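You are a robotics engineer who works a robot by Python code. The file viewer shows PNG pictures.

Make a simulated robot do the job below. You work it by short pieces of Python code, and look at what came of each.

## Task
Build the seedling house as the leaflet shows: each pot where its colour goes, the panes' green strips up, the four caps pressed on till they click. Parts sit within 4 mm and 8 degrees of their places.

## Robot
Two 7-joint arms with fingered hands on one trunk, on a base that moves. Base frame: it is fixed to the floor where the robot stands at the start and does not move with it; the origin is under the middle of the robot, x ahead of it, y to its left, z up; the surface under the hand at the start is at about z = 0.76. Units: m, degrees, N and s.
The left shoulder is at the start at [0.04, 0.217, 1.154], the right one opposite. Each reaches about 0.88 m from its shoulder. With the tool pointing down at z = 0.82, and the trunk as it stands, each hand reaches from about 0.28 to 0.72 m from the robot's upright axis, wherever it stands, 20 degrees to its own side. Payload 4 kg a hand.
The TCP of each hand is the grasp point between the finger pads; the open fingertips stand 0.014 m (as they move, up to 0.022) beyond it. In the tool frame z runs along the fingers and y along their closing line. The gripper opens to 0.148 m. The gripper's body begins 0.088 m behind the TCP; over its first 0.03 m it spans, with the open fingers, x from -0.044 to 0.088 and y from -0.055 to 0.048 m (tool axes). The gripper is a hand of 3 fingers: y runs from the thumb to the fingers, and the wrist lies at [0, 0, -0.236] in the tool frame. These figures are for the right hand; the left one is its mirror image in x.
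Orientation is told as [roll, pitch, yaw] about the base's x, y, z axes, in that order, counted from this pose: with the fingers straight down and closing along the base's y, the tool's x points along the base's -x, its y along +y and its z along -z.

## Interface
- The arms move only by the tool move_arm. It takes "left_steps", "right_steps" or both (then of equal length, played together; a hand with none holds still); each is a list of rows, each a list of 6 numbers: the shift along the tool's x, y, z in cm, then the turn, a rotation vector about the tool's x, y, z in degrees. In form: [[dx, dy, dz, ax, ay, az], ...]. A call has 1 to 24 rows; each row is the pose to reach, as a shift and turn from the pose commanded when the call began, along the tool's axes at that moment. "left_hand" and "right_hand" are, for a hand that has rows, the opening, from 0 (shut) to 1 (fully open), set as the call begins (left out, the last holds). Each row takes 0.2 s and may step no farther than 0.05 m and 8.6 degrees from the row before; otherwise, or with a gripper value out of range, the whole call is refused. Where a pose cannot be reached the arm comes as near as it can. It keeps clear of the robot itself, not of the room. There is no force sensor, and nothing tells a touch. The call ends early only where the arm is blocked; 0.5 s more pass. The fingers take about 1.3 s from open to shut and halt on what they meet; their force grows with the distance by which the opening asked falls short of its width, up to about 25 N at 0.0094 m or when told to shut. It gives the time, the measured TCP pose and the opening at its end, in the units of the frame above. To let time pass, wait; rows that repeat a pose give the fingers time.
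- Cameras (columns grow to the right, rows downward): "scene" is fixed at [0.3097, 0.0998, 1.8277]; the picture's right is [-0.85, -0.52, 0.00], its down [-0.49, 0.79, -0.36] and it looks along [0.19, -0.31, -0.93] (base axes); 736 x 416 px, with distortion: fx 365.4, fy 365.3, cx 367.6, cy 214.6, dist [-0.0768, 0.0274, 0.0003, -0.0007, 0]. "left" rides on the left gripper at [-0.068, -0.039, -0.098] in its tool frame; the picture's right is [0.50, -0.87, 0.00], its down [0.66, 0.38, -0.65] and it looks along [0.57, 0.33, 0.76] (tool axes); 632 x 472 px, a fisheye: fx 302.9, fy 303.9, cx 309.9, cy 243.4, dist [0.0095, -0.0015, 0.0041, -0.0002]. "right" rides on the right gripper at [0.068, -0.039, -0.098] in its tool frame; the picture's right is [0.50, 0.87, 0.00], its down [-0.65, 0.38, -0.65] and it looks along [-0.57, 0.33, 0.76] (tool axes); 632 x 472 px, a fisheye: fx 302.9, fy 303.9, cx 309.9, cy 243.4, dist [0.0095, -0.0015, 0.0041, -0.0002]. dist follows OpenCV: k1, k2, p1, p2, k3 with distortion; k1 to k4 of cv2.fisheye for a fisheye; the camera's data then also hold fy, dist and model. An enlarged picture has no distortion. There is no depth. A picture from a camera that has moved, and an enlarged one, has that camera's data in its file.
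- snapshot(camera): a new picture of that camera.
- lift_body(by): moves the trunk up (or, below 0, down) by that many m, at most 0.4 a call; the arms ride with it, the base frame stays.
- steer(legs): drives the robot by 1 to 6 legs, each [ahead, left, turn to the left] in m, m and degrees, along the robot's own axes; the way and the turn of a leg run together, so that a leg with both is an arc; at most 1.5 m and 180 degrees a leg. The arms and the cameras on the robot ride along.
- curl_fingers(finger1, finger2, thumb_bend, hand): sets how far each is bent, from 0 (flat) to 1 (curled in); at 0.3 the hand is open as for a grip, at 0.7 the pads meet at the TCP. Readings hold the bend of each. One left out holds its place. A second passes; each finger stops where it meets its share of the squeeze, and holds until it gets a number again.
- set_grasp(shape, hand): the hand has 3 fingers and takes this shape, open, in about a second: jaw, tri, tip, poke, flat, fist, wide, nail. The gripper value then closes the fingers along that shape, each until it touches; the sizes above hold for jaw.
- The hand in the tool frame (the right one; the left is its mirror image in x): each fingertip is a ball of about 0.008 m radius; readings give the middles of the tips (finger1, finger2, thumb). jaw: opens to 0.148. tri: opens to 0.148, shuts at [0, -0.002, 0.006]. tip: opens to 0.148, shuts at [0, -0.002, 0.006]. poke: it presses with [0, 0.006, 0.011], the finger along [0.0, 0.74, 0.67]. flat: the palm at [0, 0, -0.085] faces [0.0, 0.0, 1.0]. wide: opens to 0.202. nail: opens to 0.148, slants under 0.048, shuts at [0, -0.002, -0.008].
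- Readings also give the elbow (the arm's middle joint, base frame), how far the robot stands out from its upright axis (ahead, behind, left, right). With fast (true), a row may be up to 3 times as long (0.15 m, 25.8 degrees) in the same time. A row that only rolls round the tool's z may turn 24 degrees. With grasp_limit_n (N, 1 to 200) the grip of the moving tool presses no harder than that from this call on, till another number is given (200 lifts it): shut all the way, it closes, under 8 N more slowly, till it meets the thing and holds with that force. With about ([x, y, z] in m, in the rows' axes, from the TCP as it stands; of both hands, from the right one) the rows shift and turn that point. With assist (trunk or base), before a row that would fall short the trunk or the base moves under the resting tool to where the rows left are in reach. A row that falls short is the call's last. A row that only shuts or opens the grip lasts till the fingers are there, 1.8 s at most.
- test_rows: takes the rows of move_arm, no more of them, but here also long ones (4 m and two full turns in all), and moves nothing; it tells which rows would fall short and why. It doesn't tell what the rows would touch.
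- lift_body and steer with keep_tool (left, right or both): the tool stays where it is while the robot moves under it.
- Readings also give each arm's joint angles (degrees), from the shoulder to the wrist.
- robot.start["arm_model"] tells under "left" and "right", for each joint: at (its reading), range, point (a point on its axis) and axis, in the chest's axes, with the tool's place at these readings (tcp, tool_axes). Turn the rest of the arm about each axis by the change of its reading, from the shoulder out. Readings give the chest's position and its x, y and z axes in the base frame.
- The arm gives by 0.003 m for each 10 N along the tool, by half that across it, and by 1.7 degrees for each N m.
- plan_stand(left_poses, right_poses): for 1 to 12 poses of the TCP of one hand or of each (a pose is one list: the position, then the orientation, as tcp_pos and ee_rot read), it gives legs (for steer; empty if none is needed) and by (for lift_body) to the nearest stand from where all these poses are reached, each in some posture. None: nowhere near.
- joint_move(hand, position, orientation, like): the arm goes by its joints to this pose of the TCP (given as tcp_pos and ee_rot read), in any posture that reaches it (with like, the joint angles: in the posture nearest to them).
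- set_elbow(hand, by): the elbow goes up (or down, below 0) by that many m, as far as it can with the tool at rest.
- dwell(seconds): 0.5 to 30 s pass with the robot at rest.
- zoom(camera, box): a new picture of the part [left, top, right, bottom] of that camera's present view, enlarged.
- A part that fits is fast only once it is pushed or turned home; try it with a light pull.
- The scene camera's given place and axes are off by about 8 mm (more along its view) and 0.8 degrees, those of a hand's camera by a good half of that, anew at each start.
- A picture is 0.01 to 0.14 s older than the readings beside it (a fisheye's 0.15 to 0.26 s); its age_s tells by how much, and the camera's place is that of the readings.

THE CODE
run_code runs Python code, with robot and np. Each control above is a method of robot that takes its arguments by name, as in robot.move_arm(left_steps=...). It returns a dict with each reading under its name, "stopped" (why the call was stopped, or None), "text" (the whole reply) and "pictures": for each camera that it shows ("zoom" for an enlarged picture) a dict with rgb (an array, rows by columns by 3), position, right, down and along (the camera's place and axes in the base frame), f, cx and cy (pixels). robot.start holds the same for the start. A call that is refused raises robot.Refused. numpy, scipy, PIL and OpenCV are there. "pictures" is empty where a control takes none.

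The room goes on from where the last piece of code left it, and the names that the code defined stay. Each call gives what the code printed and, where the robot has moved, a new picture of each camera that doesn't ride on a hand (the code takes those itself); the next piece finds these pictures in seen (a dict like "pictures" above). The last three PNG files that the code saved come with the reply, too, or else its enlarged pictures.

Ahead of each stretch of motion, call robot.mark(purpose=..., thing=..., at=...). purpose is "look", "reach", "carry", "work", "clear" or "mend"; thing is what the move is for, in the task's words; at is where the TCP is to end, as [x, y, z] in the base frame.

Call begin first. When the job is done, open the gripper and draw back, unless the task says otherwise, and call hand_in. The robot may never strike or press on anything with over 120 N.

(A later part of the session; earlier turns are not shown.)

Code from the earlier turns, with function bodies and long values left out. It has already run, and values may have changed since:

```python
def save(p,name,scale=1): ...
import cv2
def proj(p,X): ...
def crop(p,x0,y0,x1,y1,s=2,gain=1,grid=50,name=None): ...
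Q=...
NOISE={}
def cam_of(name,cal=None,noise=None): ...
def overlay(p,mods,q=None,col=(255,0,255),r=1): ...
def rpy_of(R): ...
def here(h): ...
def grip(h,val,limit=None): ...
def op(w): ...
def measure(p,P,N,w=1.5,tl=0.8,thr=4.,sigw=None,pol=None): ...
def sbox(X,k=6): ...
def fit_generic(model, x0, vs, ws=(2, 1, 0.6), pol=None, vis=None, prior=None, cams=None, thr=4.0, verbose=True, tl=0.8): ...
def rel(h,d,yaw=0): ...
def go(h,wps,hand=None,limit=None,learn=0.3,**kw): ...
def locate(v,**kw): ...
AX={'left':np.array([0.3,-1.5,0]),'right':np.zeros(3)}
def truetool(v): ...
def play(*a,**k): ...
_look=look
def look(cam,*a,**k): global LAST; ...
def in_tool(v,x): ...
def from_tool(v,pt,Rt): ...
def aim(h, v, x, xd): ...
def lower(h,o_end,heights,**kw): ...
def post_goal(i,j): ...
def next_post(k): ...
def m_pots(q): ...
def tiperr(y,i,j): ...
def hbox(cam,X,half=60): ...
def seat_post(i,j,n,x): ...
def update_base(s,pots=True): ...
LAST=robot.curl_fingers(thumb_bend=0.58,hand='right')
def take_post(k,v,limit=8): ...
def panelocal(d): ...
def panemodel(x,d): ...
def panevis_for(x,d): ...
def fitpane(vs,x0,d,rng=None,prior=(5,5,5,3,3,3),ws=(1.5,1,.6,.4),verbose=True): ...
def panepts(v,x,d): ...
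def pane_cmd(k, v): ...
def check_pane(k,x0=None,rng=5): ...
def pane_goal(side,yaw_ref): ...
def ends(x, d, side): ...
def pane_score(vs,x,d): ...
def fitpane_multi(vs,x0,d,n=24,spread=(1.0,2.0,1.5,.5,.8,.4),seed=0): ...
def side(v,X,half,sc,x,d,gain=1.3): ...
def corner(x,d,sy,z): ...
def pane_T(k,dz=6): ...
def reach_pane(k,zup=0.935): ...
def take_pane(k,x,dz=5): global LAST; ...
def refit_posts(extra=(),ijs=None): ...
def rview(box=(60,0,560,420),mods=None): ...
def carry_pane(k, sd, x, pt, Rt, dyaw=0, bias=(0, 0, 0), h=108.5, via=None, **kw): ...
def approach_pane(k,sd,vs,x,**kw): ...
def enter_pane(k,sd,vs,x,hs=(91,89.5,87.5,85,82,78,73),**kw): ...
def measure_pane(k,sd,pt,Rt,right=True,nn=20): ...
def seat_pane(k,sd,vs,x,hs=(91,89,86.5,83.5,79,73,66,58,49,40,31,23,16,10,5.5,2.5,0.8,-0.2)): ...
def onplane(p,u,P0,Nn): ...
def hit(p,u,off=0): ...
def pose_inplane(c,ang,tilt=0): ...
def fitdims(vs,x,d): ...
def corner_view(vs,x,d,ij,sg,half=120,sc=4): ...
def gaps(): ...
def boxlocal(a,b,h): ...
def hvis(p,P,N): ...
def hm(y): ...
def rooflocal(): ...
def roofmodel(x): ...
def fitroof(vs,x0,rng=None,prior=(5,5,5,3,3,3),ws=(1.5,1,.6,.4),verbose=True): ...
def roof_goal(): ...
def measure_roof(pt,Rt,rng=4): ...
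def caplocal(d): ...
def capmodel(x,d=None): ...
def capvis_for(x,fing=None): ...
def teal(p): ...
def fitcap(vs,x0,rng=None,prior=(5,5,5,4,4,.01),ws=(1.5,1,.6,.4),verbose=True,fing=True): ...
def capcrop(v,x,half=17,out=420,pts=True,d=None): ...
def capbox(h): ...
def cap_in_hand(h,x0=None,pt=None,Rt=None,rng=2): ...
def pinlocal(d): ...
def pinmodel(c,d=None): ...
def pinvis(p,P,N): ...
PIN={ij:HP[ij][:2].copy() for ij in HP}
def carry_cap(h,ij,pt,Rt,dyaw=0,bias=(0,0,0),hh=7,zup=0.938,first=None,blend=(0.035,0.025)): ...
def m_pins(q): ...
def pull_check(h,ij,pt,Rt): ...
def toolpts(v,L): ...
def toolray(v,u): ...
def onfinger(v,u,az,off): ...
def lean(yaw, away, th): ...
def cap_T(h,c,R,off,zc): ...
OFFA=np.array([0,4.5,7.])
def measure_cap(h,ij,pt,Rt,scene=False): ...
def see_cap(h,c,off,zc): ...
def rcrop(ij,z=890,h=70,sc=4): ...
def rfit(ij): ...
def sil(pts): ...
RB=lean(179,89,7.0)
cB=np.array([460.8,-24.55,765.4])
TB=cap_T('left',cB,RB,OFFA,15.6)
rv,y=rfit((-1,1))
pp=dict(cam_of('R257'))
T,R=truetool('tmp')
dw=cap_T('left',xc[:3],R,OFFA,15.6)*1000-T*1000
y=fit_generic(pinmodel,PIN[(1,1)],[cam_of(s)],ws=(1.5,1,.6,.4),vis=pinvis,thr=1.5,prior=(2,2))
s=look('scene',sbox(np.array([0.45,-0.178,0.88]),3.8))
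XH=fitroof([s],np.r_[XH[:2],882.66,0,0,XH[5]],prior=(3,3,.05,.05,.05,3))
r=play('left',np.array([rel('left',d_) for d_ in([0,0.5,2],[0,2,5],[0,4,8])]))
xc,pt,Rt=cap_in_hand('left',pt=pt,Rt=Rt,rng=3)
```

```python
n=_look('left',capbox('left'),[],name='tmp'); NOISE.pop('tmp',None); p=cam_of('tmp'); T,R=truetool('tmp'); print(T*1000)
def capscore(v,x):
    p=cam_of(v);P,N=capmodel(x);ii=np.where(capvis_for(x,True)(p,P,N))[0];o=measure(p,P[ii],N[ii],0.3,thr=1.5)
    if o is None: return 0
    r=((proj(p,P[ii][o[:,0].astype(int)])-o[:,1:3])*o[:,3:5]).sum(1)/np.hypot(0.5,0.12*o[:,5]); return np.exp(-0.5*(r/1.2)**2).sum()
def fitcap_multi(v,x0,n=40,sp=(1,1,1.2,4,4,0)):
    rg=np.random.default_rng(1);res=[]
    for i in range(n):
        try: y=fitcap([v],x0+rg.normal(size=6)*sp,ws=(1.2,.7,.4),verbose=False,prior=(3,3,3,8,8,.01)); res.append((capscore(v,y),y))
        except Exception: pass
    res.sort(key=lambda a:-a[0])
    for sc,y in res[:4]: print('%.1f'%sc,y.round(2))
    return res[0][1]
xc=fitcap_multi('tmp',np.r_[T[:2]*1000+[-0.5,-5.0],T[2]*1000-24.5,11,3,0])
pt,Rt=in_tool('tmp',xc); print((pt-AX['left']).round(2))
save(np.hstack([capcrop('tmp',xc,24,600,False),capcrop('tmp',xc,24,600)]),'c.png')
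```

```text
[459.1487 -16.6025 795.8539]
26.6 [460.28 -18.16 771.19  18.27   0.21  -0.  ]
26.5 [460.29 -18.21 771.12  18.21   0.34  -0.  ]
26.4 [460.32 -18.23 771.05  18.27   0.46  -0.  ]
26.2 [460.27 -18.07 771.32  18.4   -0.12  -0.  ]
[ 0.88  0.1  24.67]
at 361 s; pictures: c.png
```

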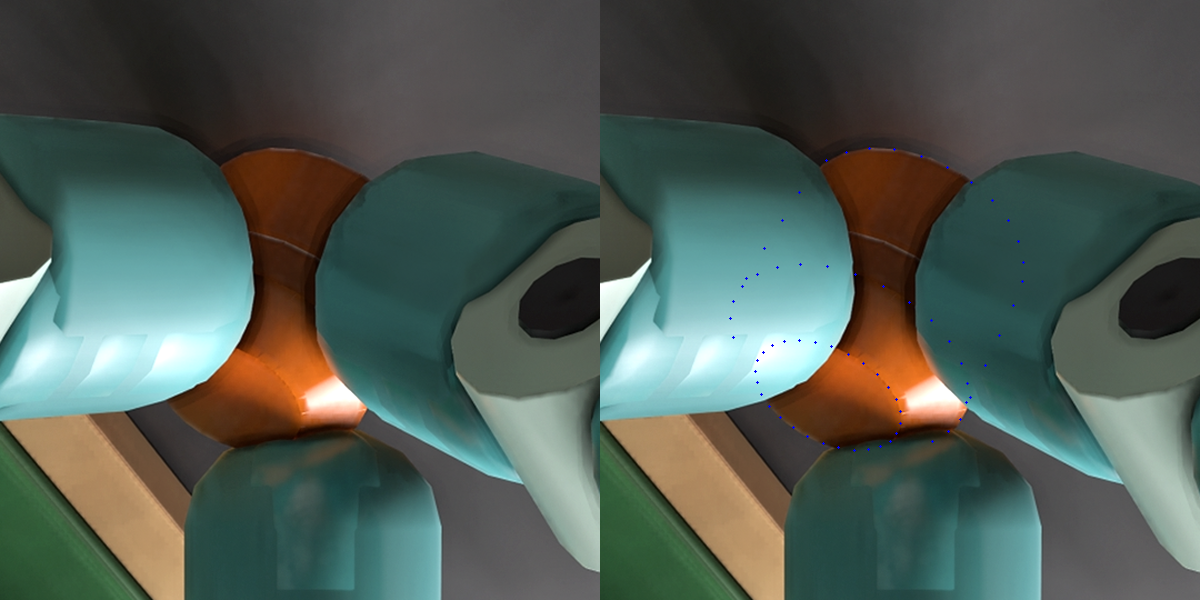

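```python
robot.mark(purpose='mend',thing='cap',at=[float(a) for a in rel('left',[0,14,-4])[:3]])
r=play('left',np.array([rel('left',d_) for d_ in([0,2.5,-1.8],[0,6.5,-2.6],[0,11,-3.3],[0,14,-4])]),limit=6); print(r['left_fingertips'],r['left_width'])
n=look('left',capbox('left'),[],name='tmp'); NOISE.pop('tmp',None); T,R=truetool('tmp'); print(T*1000)
x0=from_tool('tmp',pt,Rt); x0[3]-=5
xc=fitcap_multi('tmp',x0,n=50,sp=(1,2,1.5,7,4,0)); pt,Rt=in_tool('tmp',xc); print((pt-AX['left']).round(2))
save(np.hstack([capcrop('tmp',xc,30,560,False),capcrop('tmp',xc,30,560)]),'c.png')
```

```text
left t=361.9 tcp [ 0.4584 -0.0023  0.7936] [7.3, 0.3, 178.9] err mm [0.2 0.5 2.2] deg [-0.31 -0.29 -0.1 ] w 0.0122 stopped: None
[[-0.0122, 0.0072, 0.0048], [0.0106, 0.0077, 0.0041], [0.0001, -0.0063, 0.0032]] 0.0122
[458.8773  -2.5688 794.5295]
19.0 [459.69  -6.77 766.44   2.85  -2.25  -0.01]
18.5 [459.72  -6.8  766.35   2.91  -2.1   -0.01]
18.5 [459.74  -6.81 766.29   3.05  -1.94  -0.01]
18.2 [460.41  -4.71 764.7   23.46   2.62  -0.01]
[ 0.54  2.2  28.4 ]
at 362 s; pictures: scene, c.png
```

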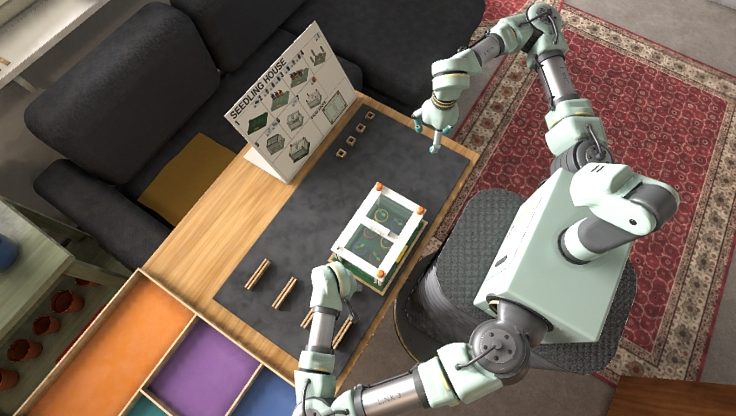

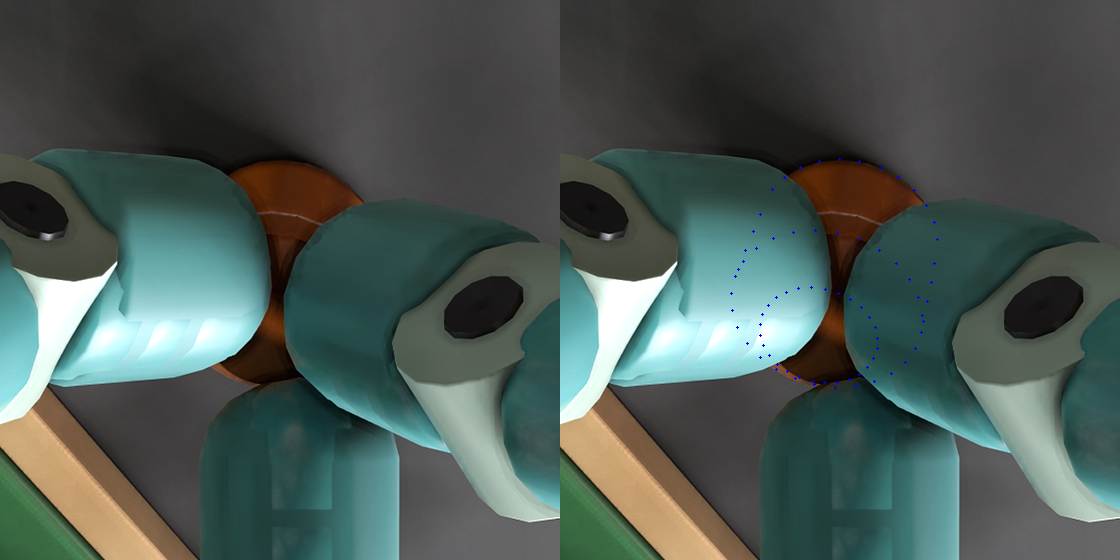

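```python
RB2=lean(179,89,1.5); oriB2=rpy_of(RB2); oriB2[2]%=360
o=here('left'); o1=o.copy(); o1[2]+=0.0005; o2=np.r_[o[:3]+[0.0005,-0.002,0.0015],oriB2]
r=play('left',np.array([o1,o1,(o1+o2)/2,o2]),hand=op(0.034),limit=15); print(r['left_fingertips'],r['left_width'])
OFFB=np.array([0,1.0,7.]); dw=see_cap('left',np.array([459.7,-7,765.4]),OFFB,12.3)
```

```text
left t=364.5 tcp [ 0.4597 -0.004   0.7933] [1.6, 0.1, 178.9] err mm [1.  0.8 0.4] deg [-0.1 -0.1 -0.1] w 0.035 stopped: None
[[-0.0216, 0.0129, 0.006], [0.0221, 0.0114, 0.0058], [0.0001, -0.0253, 0.0057]] 0.035
fit [459.4   -6.48 767.38  -0.     0.29   0.  ] sd [0.12 0.09 0.21 0.16 0.24 0.01] n [75] med 0.22 inl 0.92
to go [-0.73 -3.49 -7.61] [  1.63   0.12 178.86]
at 365 s; pictures: scene, a.png
```

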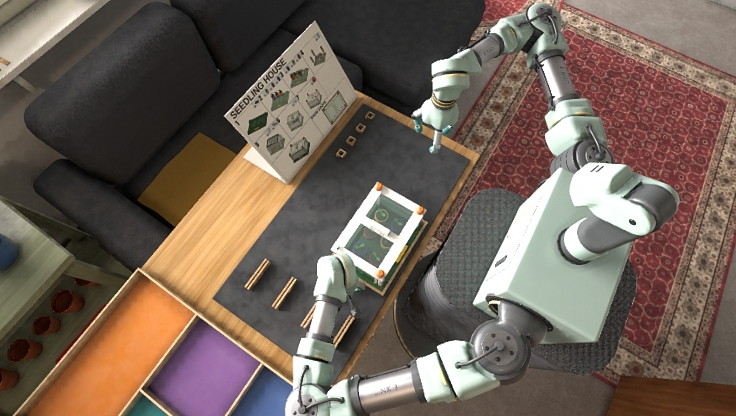

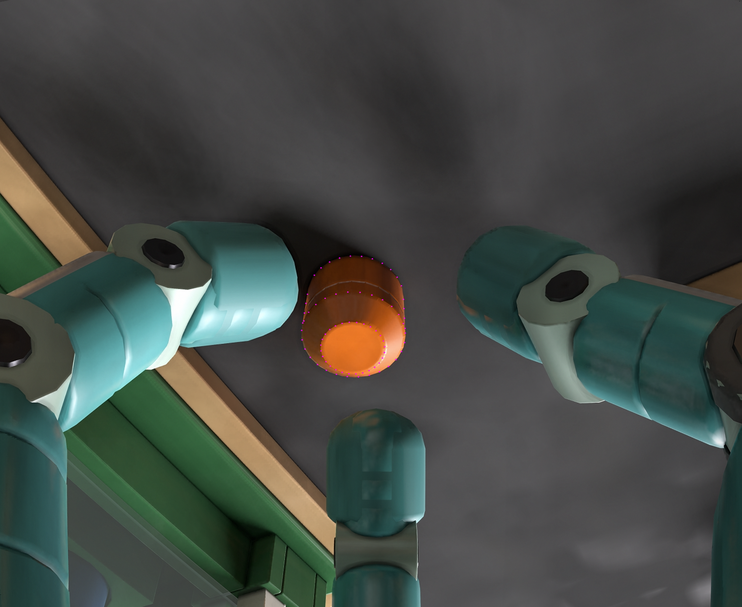

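```python
robot.mark(purpose='mend',thing='cap',at=[float(a) for a in rel('left',dw)[:3]])
play('left',np.array([rel('left',dw*[f1,f1,f]) for f1,f in((0.6,0.3),(0.95,0.7),(1,1))]))
Rt=RB2.T; pt=AX['left']+[0,0.7,19.3]
xc,pt,Rt=cap_in_hand('left',pt=pt,Rt=Rt,rng=3); T,R=truetool('tmp')
dw=cap_T('left',xc[:3],R,OFFB,12.3)*1000-T*1000; print('to go',dw.round(2),LAST['left_fingertips'])
assert np.abs(dw).max()<1.8
r=play('left',np.array([rel('left',dw*[1,1,0.8])]*2),hand=0,limit=15); r=grip('left',0,15); print(r['left_fingertips'],r['left_width'])
xc,pt,Rt=cap_in_hand('left',pt=AX['left']+[0,0.7,18.8],Rt=Rt,rng=3)
```

```text
left t=365.9 tcp [ 0.4586 -0.0087  0.7862] [1.6, 0.0, 178.9] err mm [ 0.7 -0.4  0.9] deg [-0.1  0.  -0.1] w 0.035 stopped: None
fit [458.66  -7.57 766.13  -0.05   0.31  -0.09] sd [0.13 0.09 0.19 0.24 0.23 0.01] n [76] med 0.15 inl 0.88
cap in tool [-0.53  0.58 18.96] tilt in world [-0.05  0.31]
to go [-0.5   0.08  0.33] [[-0.0216, 0.0129, 0.006], [0.0221, 0.0114, 0.0058], [0.0001, -0.0253, 0.0057]]
left t=367.8 tcp [ 0.4582 -0.0074  0.786 ] [1.6, 0.0, 178.9] err mm [0.8 0.8 0.4] deg [-0.1  0.  -0.1] w 0.0174 stopped: None
left t=368.1 tcp [ 0.4581 -0.0075  0.786 ] [1.6, 0.0, 178.9] err mm [0.7 0.7 0.4] deg [-0.1  0.  -0.1] w 0.0174 stopped: None
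[[-0.0145, 0.0076, 0.0056], [0.0124, 0.0066, 0.0048], [0.0002, -0.0144, 0.0047]] 0.0174
fit [458.91  -5.86 767.35  -0.14   1.2   -0.14] sd [0.16 0.13 0.24 0.37 0.31 0.01] n [57] med 0.22 inl 0.91
cap in tool [-0.55  0.36 17.16] tilt in world [-0.14  1.2 ]
at 369 s; pictures: scene, c.png
```

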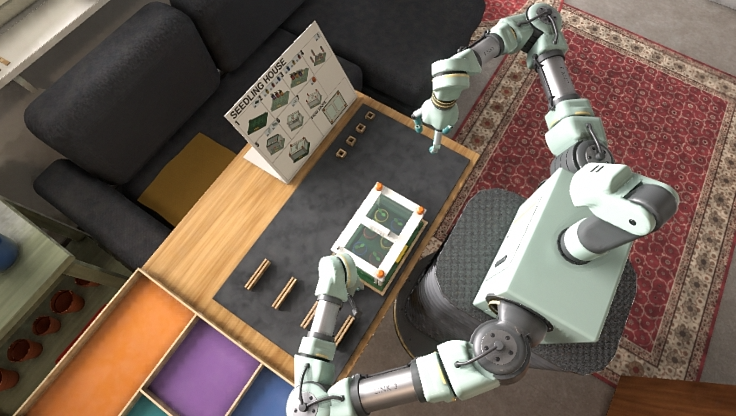

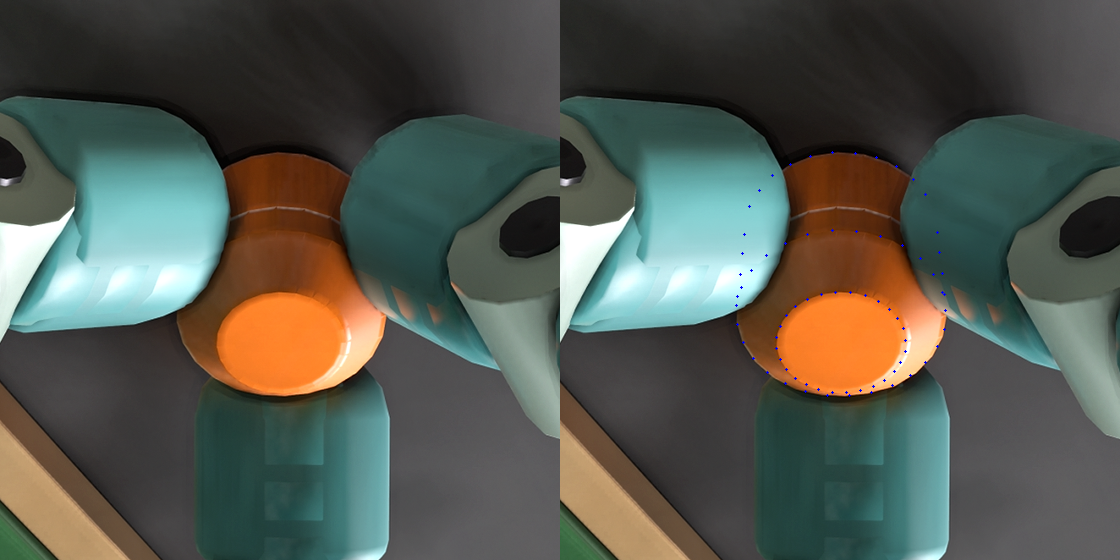

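```python
ij=(1,1); CM=['roof','frame','hp0','hp1']; o=here('left')
carry_cap('left',ij,pt,Rt,bias=np.array([-0.5,-0.3,0.8]),zup=0.94,first=[([o[0]+0.005,0.004,0.85],o[3:]),([o[0]+0.012,0.004,0.94],o[3:])],blend=(0.03,0.03,0.02))
n,xc=measure_cap('left',ij,pt,Rt,scene=True)
p=cam_of(n);u=proj(p,np.r_[PIN[ij],884]/1000)[0].astype(int);P,N=pinmodel(PIN[ij])
im=overlay(p,[P[pinvis(p,P,N)],'roof'],r=1); a=cv2.resize(im[u[1]-180:u[1]+60,u[0]-120:u[0]+120],None,fx=2.5,fy=2.5,interpolation=cv2.INTER_CUBIC)
save(np.hstack([a,cv2.resize(overlay(p,['roof'],r=4),(709,600),interpolation=cv2.INTER_AREA)]),'a.png')
```

```text
[ 0.5187 -0.0763  0.918 ] [  1.44   1.37 179.  ]
left t=371.0 tcp [ 0.5185 -0.0771  0.9188] [1.5, 1.1, 179.0] err mm [-0.2 -0.8  0.8] deg [-0.06  0.27 -0.  ] w 0.0174 stopped: None
L282 offset [-1.69 -0.01  2.21  0.26  0.15 -0.16] n 129 med 0.90 inl 0.77
  true - read (world mm) [ 0.39 -2.23 -1.61]
cap - pin [ 1.29 -2.04] rim over roof 16.35 tilt [-0.33 -0.3 ] in tool [-0.07  0.71 17.68]
cap - pin [ 1.22 -2.03] rim over roof 16.44 tilt [-0.47 -0.24] in tool [-0.14  0.71 17.59]
true - commanded [ 1.42 -1.4  -1.28] [[-0.0134, 0.0067, 0.0049], [0.0131, 0.0082, 0.0055], [0.0002, -0.0144, 0.0047]]
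at 371 s; pictures: scene, b.png, a.png
```

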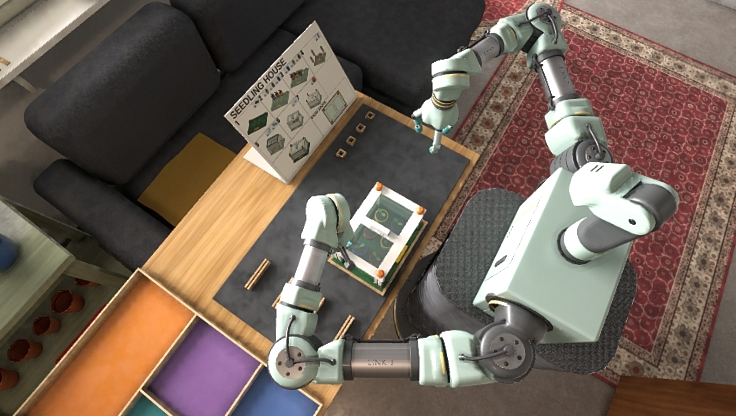

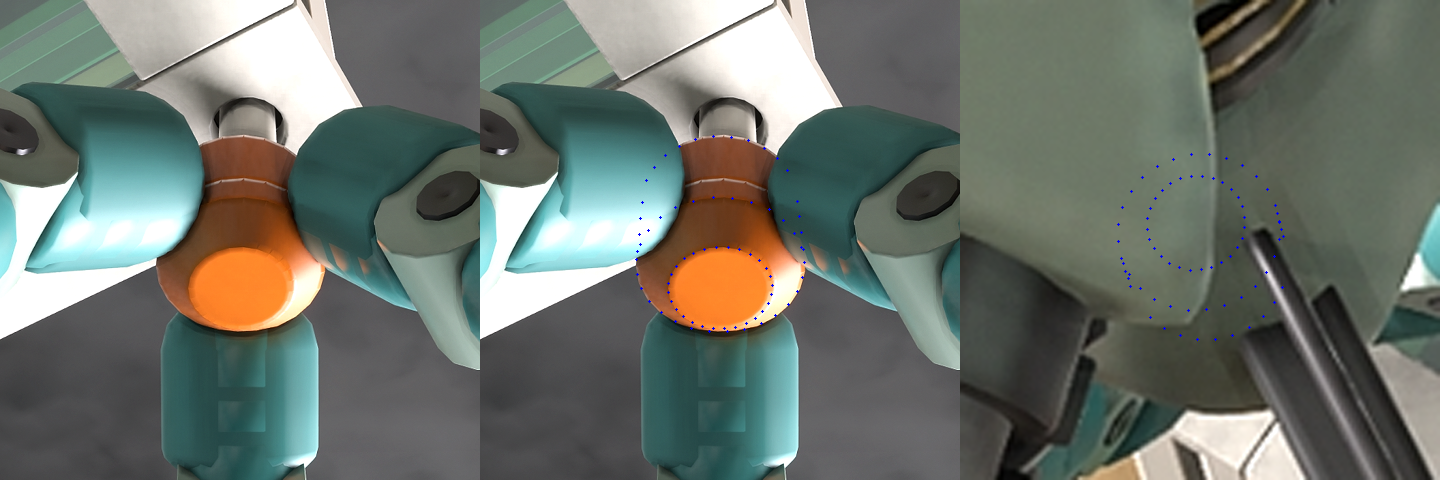

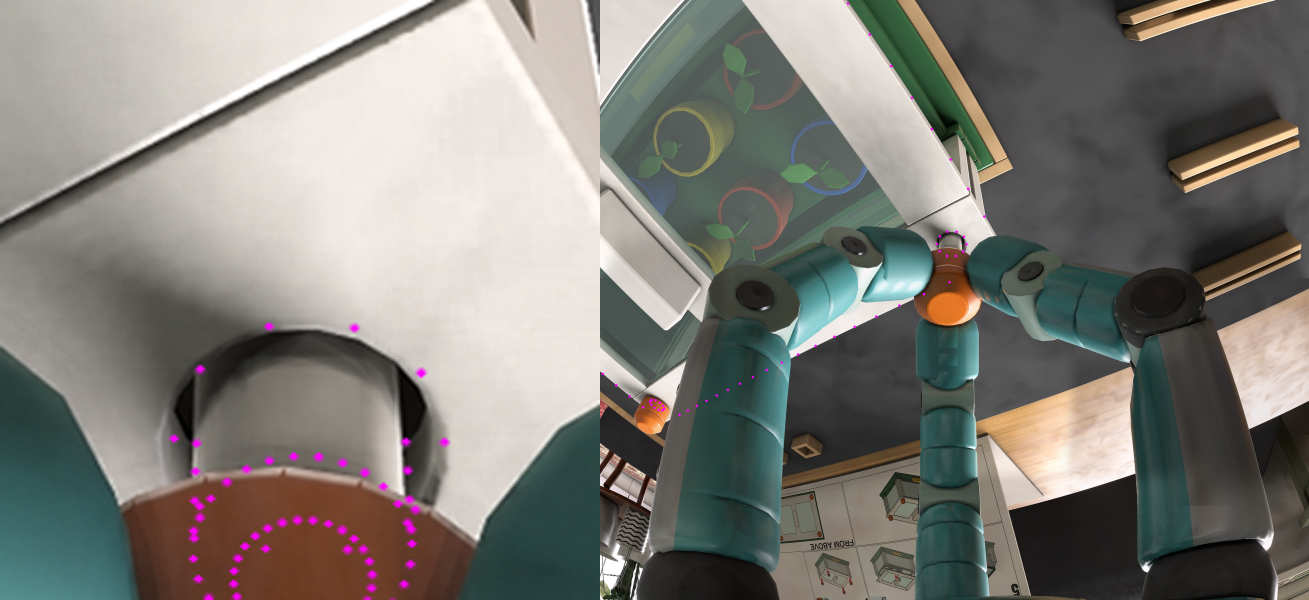

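```python
pt,Rt=in_tool(n,xc)
oe=aim('left',n,xc,np.r_[PIN[ij],882.66,-0.5,0.9,xc[5]]); print(oe.round(4))
robot.mark(purpose='work',thing='cap',at=[float(a) for a in oe[:3]])
lower('left',oe,[14.5,12.3,10.3,8,5.5])
n,xc=measure_cap('left',ij,pt,Rt); pt,Rt=in_tool(n,xc)
assert xc[2]-882.66<7.5 and np.linalg.norm(xc[:2]-PIN[ij])<1.3
oe=here('left'); oe[:3]+=np.r_[-(xc[:2]-PIN[ij])*0.6,-(xc[2]-882.66)]/1000
lower('left',oe,[2.5,0.5,-1.5,-3.5,-5.5])
n,xc=measure_cap('left',ij,pt,Rt)
```

```text
[  0.5178  -0.0742   0.9016   1.4854   0.2308 178.9996]
left t=372.9 tcp [ 0.5176 -0.075   0.9071] [1.5, 0.6, 178.8] err mm [-0.2 -0.8  0. ] deg [-0.02 -0.37 -0.2 ] w 0.0171 stopped: None
L284 offset [-1.17  2.02 -0.64  0.03  0.3  -0.07] n 113 med 0.83 inl 0.80
  true - read (world mm) [ 0.33 -1.53  1.85]
cap - pin [-0.09  0.36] rim over roof 7.97 tilt [-0.37  0.76] in tool [ 0.08  0.94 17.63]
true - commanded [ 0.91 -0.87  1.21] [[-0.0126, 0.0087, 0.005], [0.0141, 0.0074, 0.0046], [0.0002, -0.0144, 0.0047]]
Traceback (most recent call last):
  File "code180", line 6, in <module>
    assert xc[2]-882.66<7.5 and np.linalg.norm(xc[:2]-PIN[ij])<1.3
           ^^^^^^^^^^^^^^^^^^^^^^^^^^^^^^^^^^^^^^^^^^^^^^^^^^^^^^^
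AssertionError
at 373 s; pictures: scene, b.png
```

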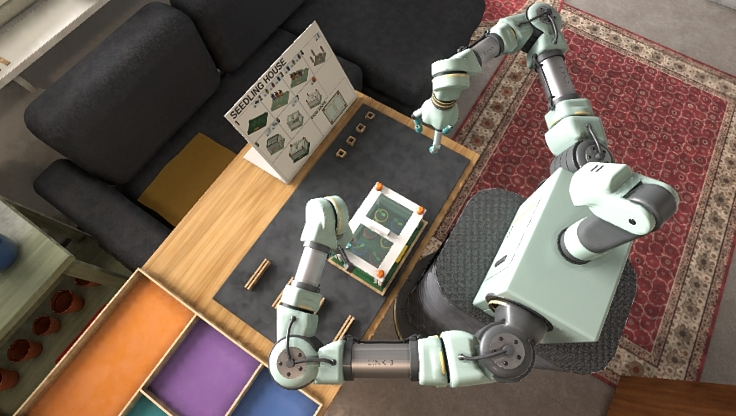

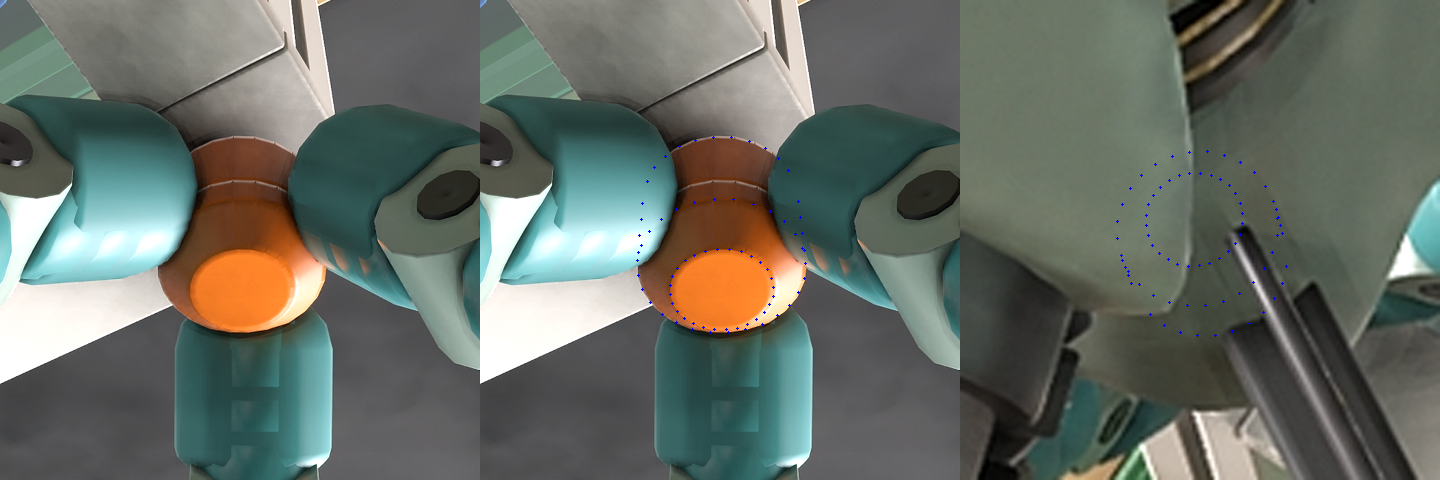

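```python
oe=here('left'); oe[:3]+=np.r_[0.05,-0.2,-7.0]/1000
lower('left',oe,[4.5,2,0,-2,-3.8,-5.3])
n,xc=measure_cap('left',ij,pt,Rt); print(LAST['left_tcp_pos'],here('left')[:3])
def rbox(X,half=45):
    return hbox('right',X,half)
v=_look('right',hbox('right',np.r_[PIN[ij],890]/1000,50)); save(cam_of(v)['rgb'],'a.png')
```

```text
left t=375.1 tcp [ 0.5181 -0.0754  0.9001] [1.4, 0.4, 178.9] err mm [ 0.2 -1.   5.3] deg [ 0.08 -0.17 -0.1 ] w 0.018 stopped: None
L286 offset [-1.1   0.3   1.73 -0.21  0.09 -0.09] n 121 med 0.57 inl 0.86
  true - read (world mm) [ 0.6  -1.67 -1.07]
cap - pin [-0.83  0.17] rim over roof 1.68 tilt [-0.    0.18] in tool [-0.39  0.7  15.52]
true - commanded [ 0.58 -1.02  5.13] [[-0.0127, 0.0083, 0.005], [0.0128, 0.0082, 0.0048], [0.0002, -0.0144, 0.0047]]
[0.5181, -0.0753, 0.9] [ 0.5179 -0.0744  0.8948]
at 376 s; pictures: scene, b.png, a.png
```

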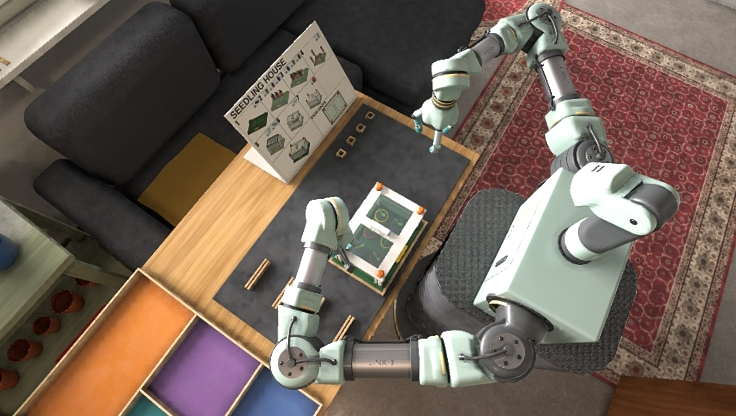

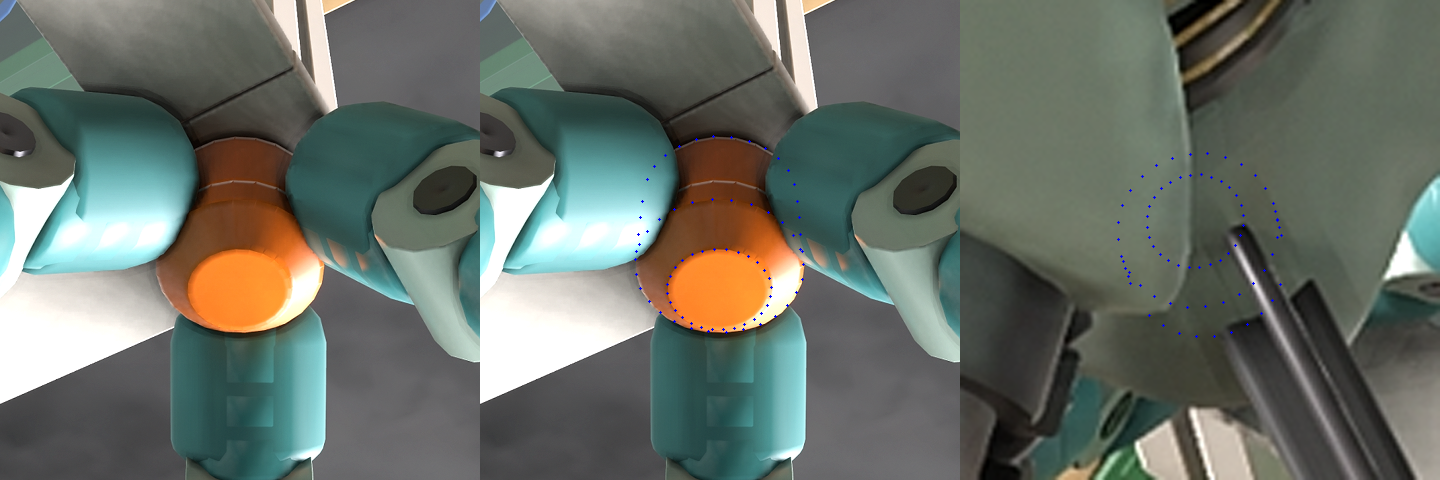

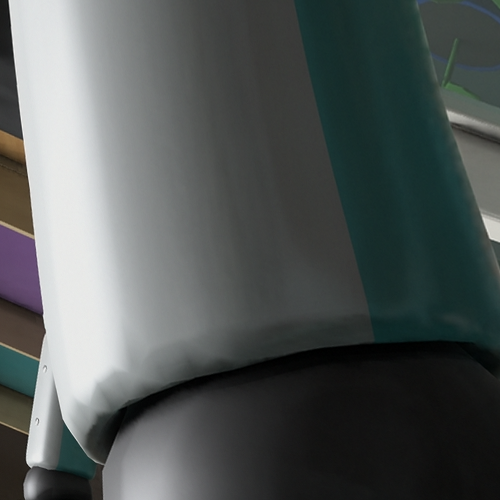

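```python
n0=n; pt,Rt=in_tool(n,xc)
s0=look('scene',sbox(np.array([0.42,-0.085,0.83]),6))
lower('left',oe,[-2,0.5,2.5,3.8])
n,xc=measure_cap('left',ij,pt,Rt)
ims=[]
for v in(n0,n):
    p=cam_of(v);u=proj(p,np.r_[PIN[ij],883]/1000)[0].astype(int); ims.append(crop(p,u[0]-250,u[1]-520,u[0]+300,u[1]+80,1.2,1.0,grid=100))
save(np.hstack(ims),'a.png')
```

```text
left t=376.7 tcp [ 0.5189 -0.0745  0.903 ] [1.4, -0.1, 179.0] err mm [ 1.  -0.1 -0.9] deg [0.09 0.33 0.  ] w 0.0182 stopped: None
L290 offset [-0.9   1.21  2.25  0.38  0.21 -0.24] n 113 med 0.73 inl 0.85
  true - read (world mm) [ 1.58 -2.02 -0.86]
cap - pin [-0.36 -0.18] rim over roof 1.53 tilt [0.51 0.49] in tool [-0.32  0.77 17.26]
true - commanded [ 1.23 -1.39 -2.4 ] [[-0.0133, 0.0083, 0.0052], [0.0128, 0.0082, 0.0048], [0.0002, -0.0144, 0.0047]]
at 377 s; pictures: scene, b.png, a.png
```

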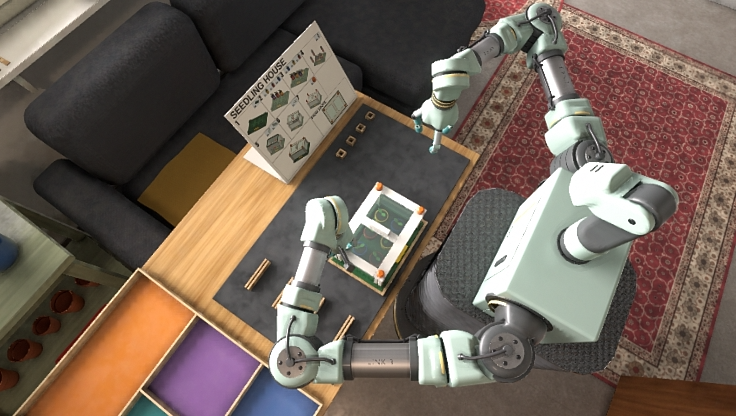

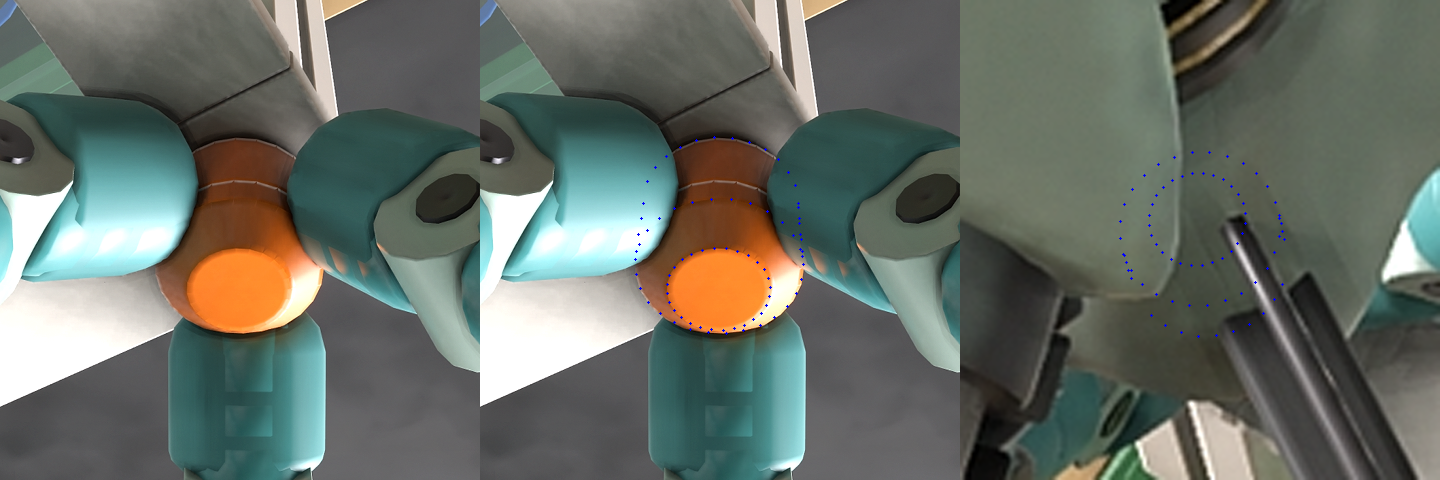

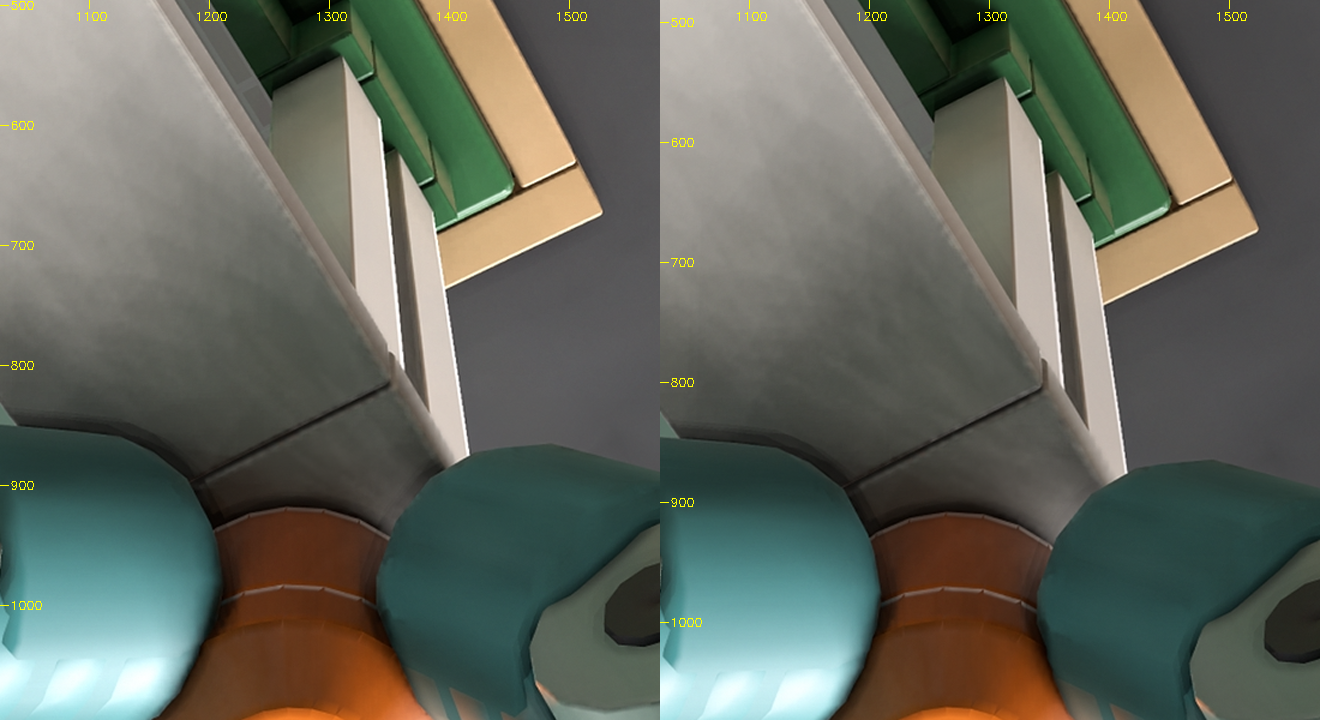

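```python
rows=[]
for ij_,(va,vb) in(((1,1),('L286','L290')),((-1,1),('L260','L264')),((-1,-1),('R236','R240')),((1,-1),('R214','R216'))):
    ims=[]
    for v in(va,vb):
        p=cam_of(v); cdir=np.array(p['position'])[:2]*1000-PIN[ij_]; cdir=np.sign(cdir)*8
        u=proj(p,np.r_[PIN[ij_]+cdir,786]/1000)[0].astype(int); h=110
        ims.append(cv2.resize(np.clip(np.pad(p['rgb'],((h,h),(h,h),(0,0)))[u[1]:u[1]+2*h,u[0]:u[0]+2*h]*1.25,0,255).astype(np.uint8),(400,400),interpolation=cv2.INTER_CUBIC))
    rows.append(np.vstack(ims))
save(np.hstack(rows),'a.png')
```

```text
at 377 s; pictures: a.png
```

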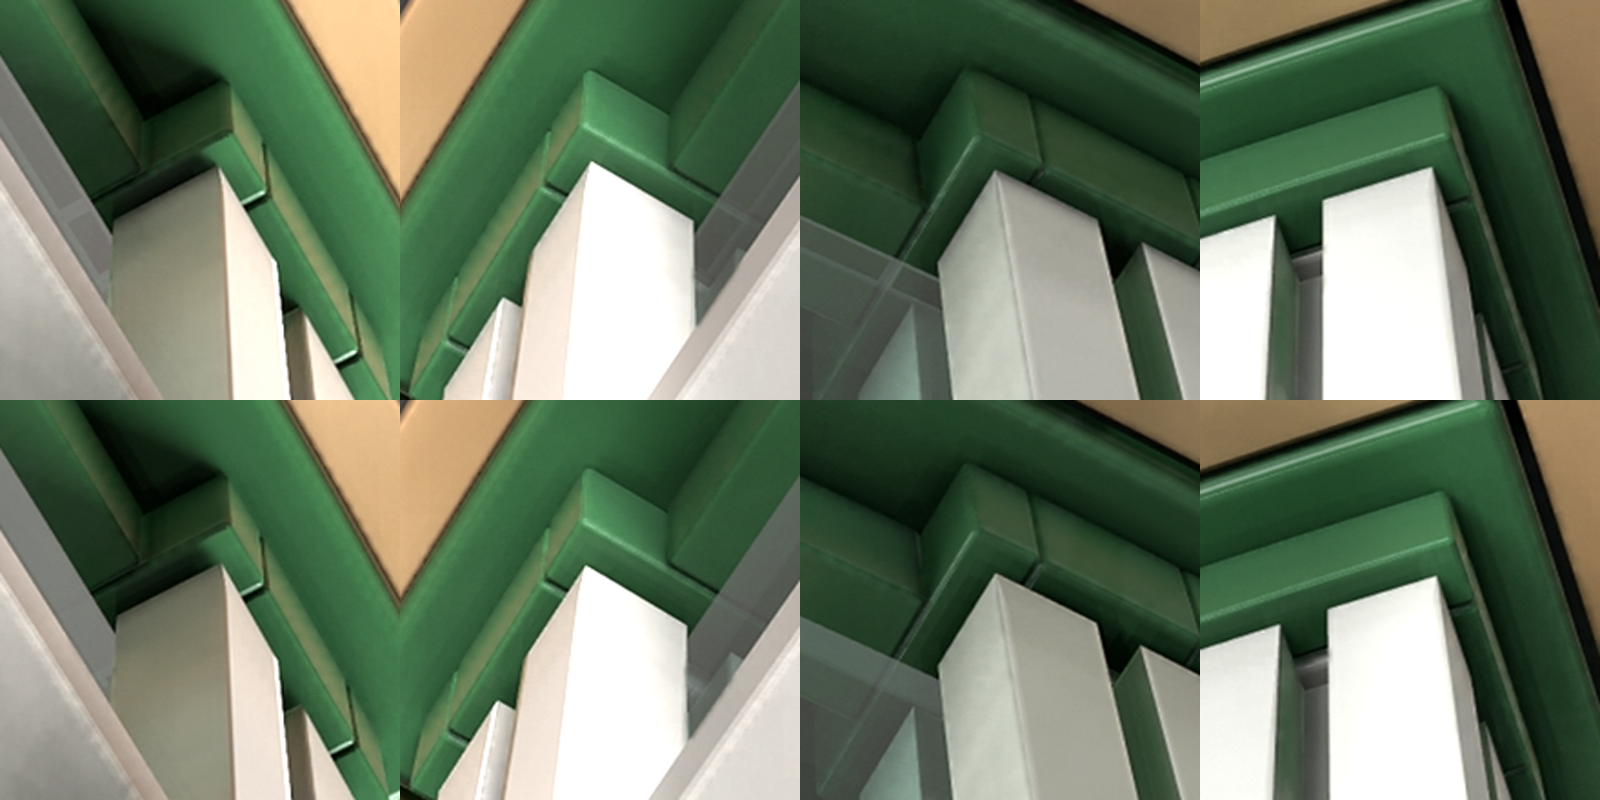

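```python
n1=n; pt,Rt=in_tool(n,xc)
lower('left',oe,[6.3])
n,xc=measure_cap('left',ij,pt,Rt)
ims=[]
for v in(n1,n):
    p=cam_of(v);u=proj(p,np.r_[PIN[ij],883]/1000)[0].astype(int); ims.append(crop(p,u[0]-250,u[1]-520,u[0]+300,u[1]+80,1.2,1.0,grid=100))
save(np.hstack(ims),'a.png')
```

```text
left t=377.9 tcp [ 0.5173 -0.0746  0.9062] [1.4, 0.0, 179.0] err mm [-0.6 -0.2 -0.2] deg [0.09 0.23 0.  ] w 0.0181 stopped: None
L292 offset [-2.03 -1.89 -0.29 -0.07  0.61 -0.45] n 112 med 1.49 inl 0.58
  true - read (world mm) [-2.44 -0.92 -1.  ]
cap - pin [-3.01  0.75] rim over roof 4.97 tilt [-0.06 -0.29] in tool [-0.32  0.97 17.34]
true - commanded [-1.58 -0.23 -1.37] [[-0.0133, 0.0083, 0.0052], [0.0131, 0.009, 0.0049], [0.0002, -0.0144, 0.0047]]
at 378 s; pictures: scene, b.png, a.png
```

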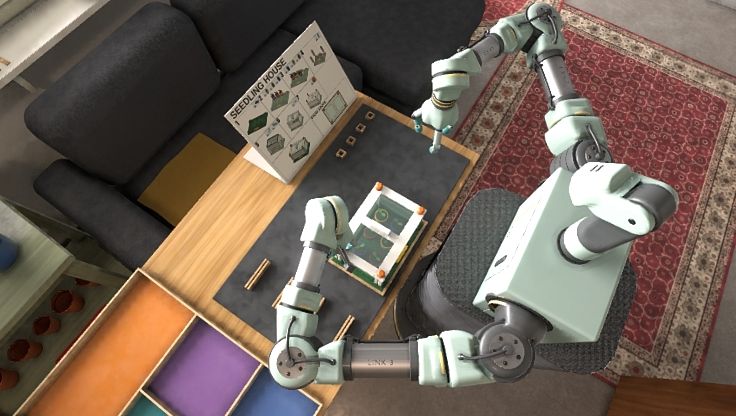

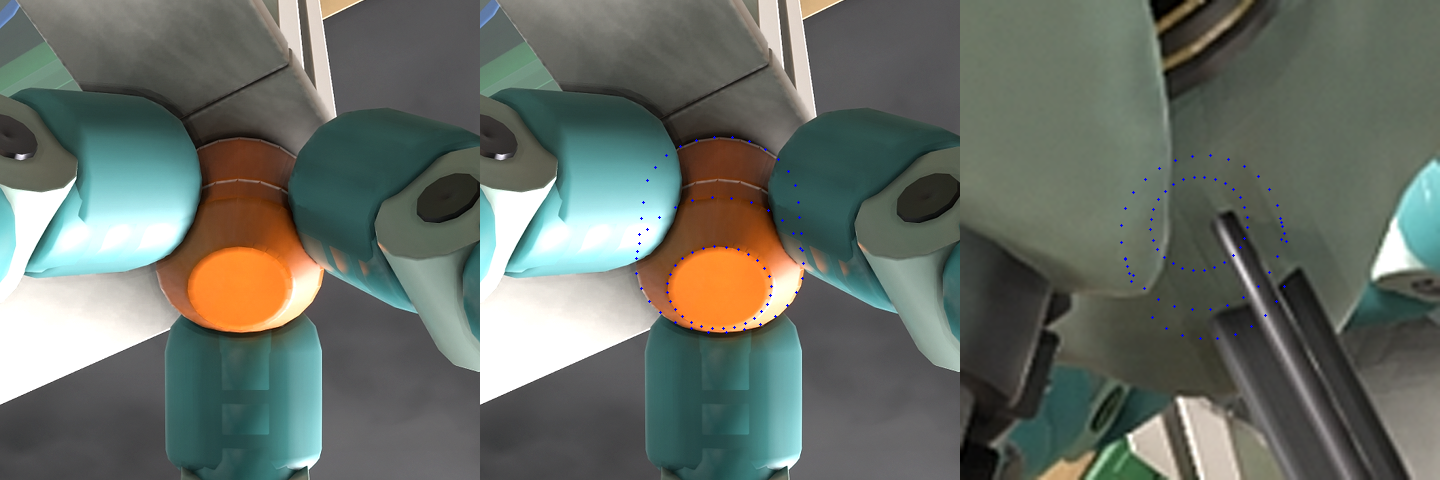

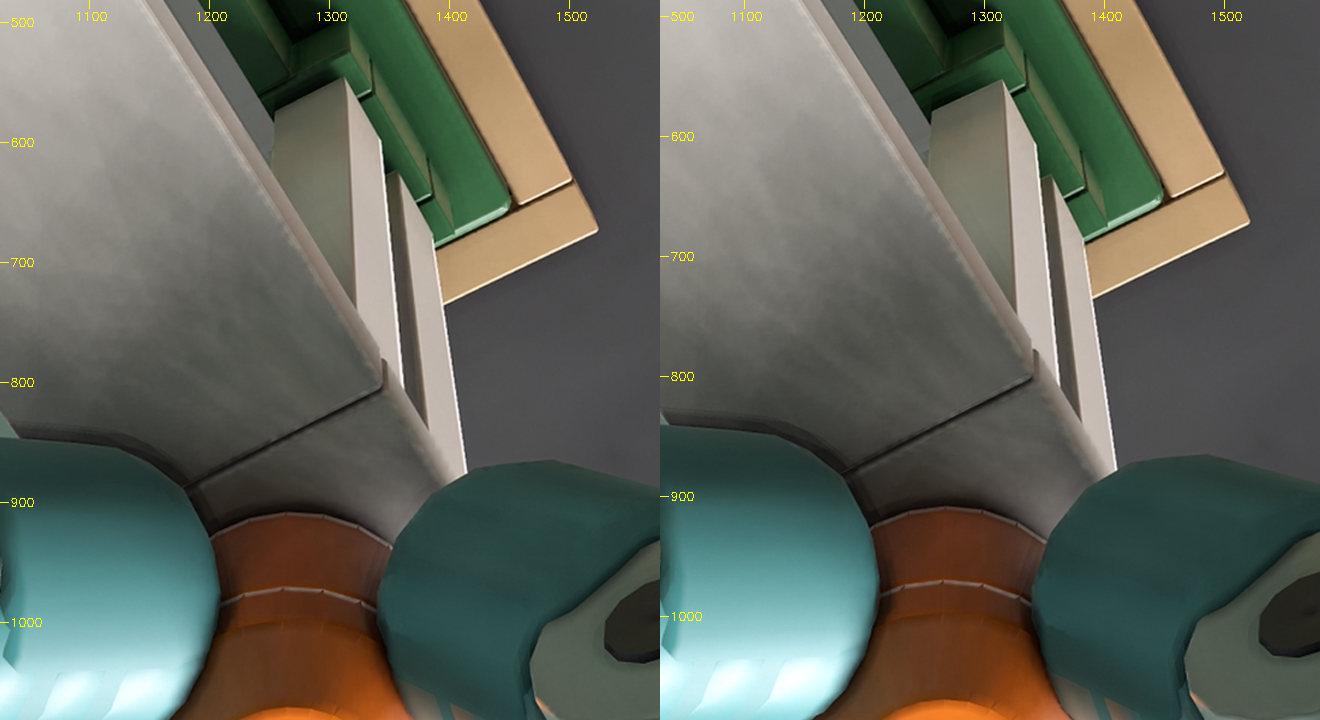

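```python
r=lower('left',oe,[4,1.8,0,-1.2])
p0=here('left')[:3]
robot.mark(purpose='clear',thing='cap',at=[0.50,0.12,0.97])
o=oe.copy(); o[2]+=0.0022
r=play('left',np.array([o,o,o]),hand=op(0.042)); print(r['left_bend'],r['left_width'])
if max(r['left_bend'])>0.615: r=grip('left',op(0.042))
assert max(r['left_bend'])<0.615
go('left',[([p0[0],p0[1],0.95],here('left')[3:]),([0.50,0.12,0.97],110)],hand=op(0.08),blend=[0.02],learn=0,vstart=0.008)
s=look('scene',sbox(np.array([0.45,-0.178,0.88]),3.8)); XH=fitroof([s],np.r_[XH[:2],882.66,0,0,XH[5]],prior=(3,3,.05,.05,.05,3)); Q['rx'],Q['ry'],Q['ryaw']=XH[0],XH[1],XH[5]
save(cam_of(s)['rgb'],'b.png',1.5)
LW=look('left',(100,150,600,472),['roof','frame','hp0','hp1']); locate(LW); save(cam_of(LW)['rgb'],'a.png',0.45)
for ij_ in PIN:
    s=look('scene',sbox(np.r_[PIN[ij_],888]/1000)); y=fitcap([s],np.r_[PIN[ij_],883.5,0,0,0],prior=(3,3,.05,.3,.3,.01)); print(ij_,(y[:2]-PIN[ij_]).round(2))
    if ij_==(1,-1): cBR=y
```

```text
left t=379.4 tcp [ 0.5178 -0.0738  0.901 ] [1.6, 0.3, 178.9] err mm [-0.1  0.6  2.1] deg [-0.12 -0.07 -0.1 ] w 0.0182 stopped: None
left t=380.5 tcp [ 0.5182 -0.0728  0.9023] [1.4, 0.0, 178.8] err mm [0.3 1.6 0. ] deg [ 0.09  0.23 -0.2 ] w 0.0412 stopped: None
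[0.59, 0.59, 0.59] 0.0412
left t=383.7 tcp [0.4994 0.1204 0.9695] [-0.2, 0.0, 110.0] err mm [-0.6  0.4 -0.5] deg [ 0.07 -0.19  0.  ] w 0.0796 stopped: None
fit [ 450.06 -177.72  882.66    0.      0.57   89.  ] sd [0.06 0.08 0.05 0.05 0.12 0.05] n [120] med 0.36 inl 0.81
L295 offset [-2.19  2.19  1.54  0.18  0.34 -0.17] n 310 med 1.11 inl 0.65
  true - read (world mm) [-2.62 -2.24  0.26]
fit [519.53 -74.99 883.5   -0.34  -0.1    0.  ] sd [0.1  0.14 0.05 0.6  0.33 0.01] n [78] med 0.54 inl 0.92
(1, 1) [0.2  0.17]
fit [384.09 -71.99 883.5   -0.15  -0.02   0.  ] sd [0.08 0.09 0.05 0.34 0.26 0.01] n [73] med 0.31 inl 0.92
(-1, 1) [0.39 0.75]
fit [ 380.12 -282.23  883.5    -1.85   -0.04   -0.  ] sd [0.08 0.13 0.05 0.64 0.28 0.01] n [75] med 0.72 inl 0.81
(-1, -1) [ 0.36 -0.28]
fit [ 515.72 -283.94  883.5    -1.02   -0.03   -0.  ] sd [0.09 0.14 0.05 0.64 0.28 0.01] n [79] med 0.84 inl 0.76
(1, -1) [0.77 0.36]
at 384 s; pictures: scene, b.png, a.png
```

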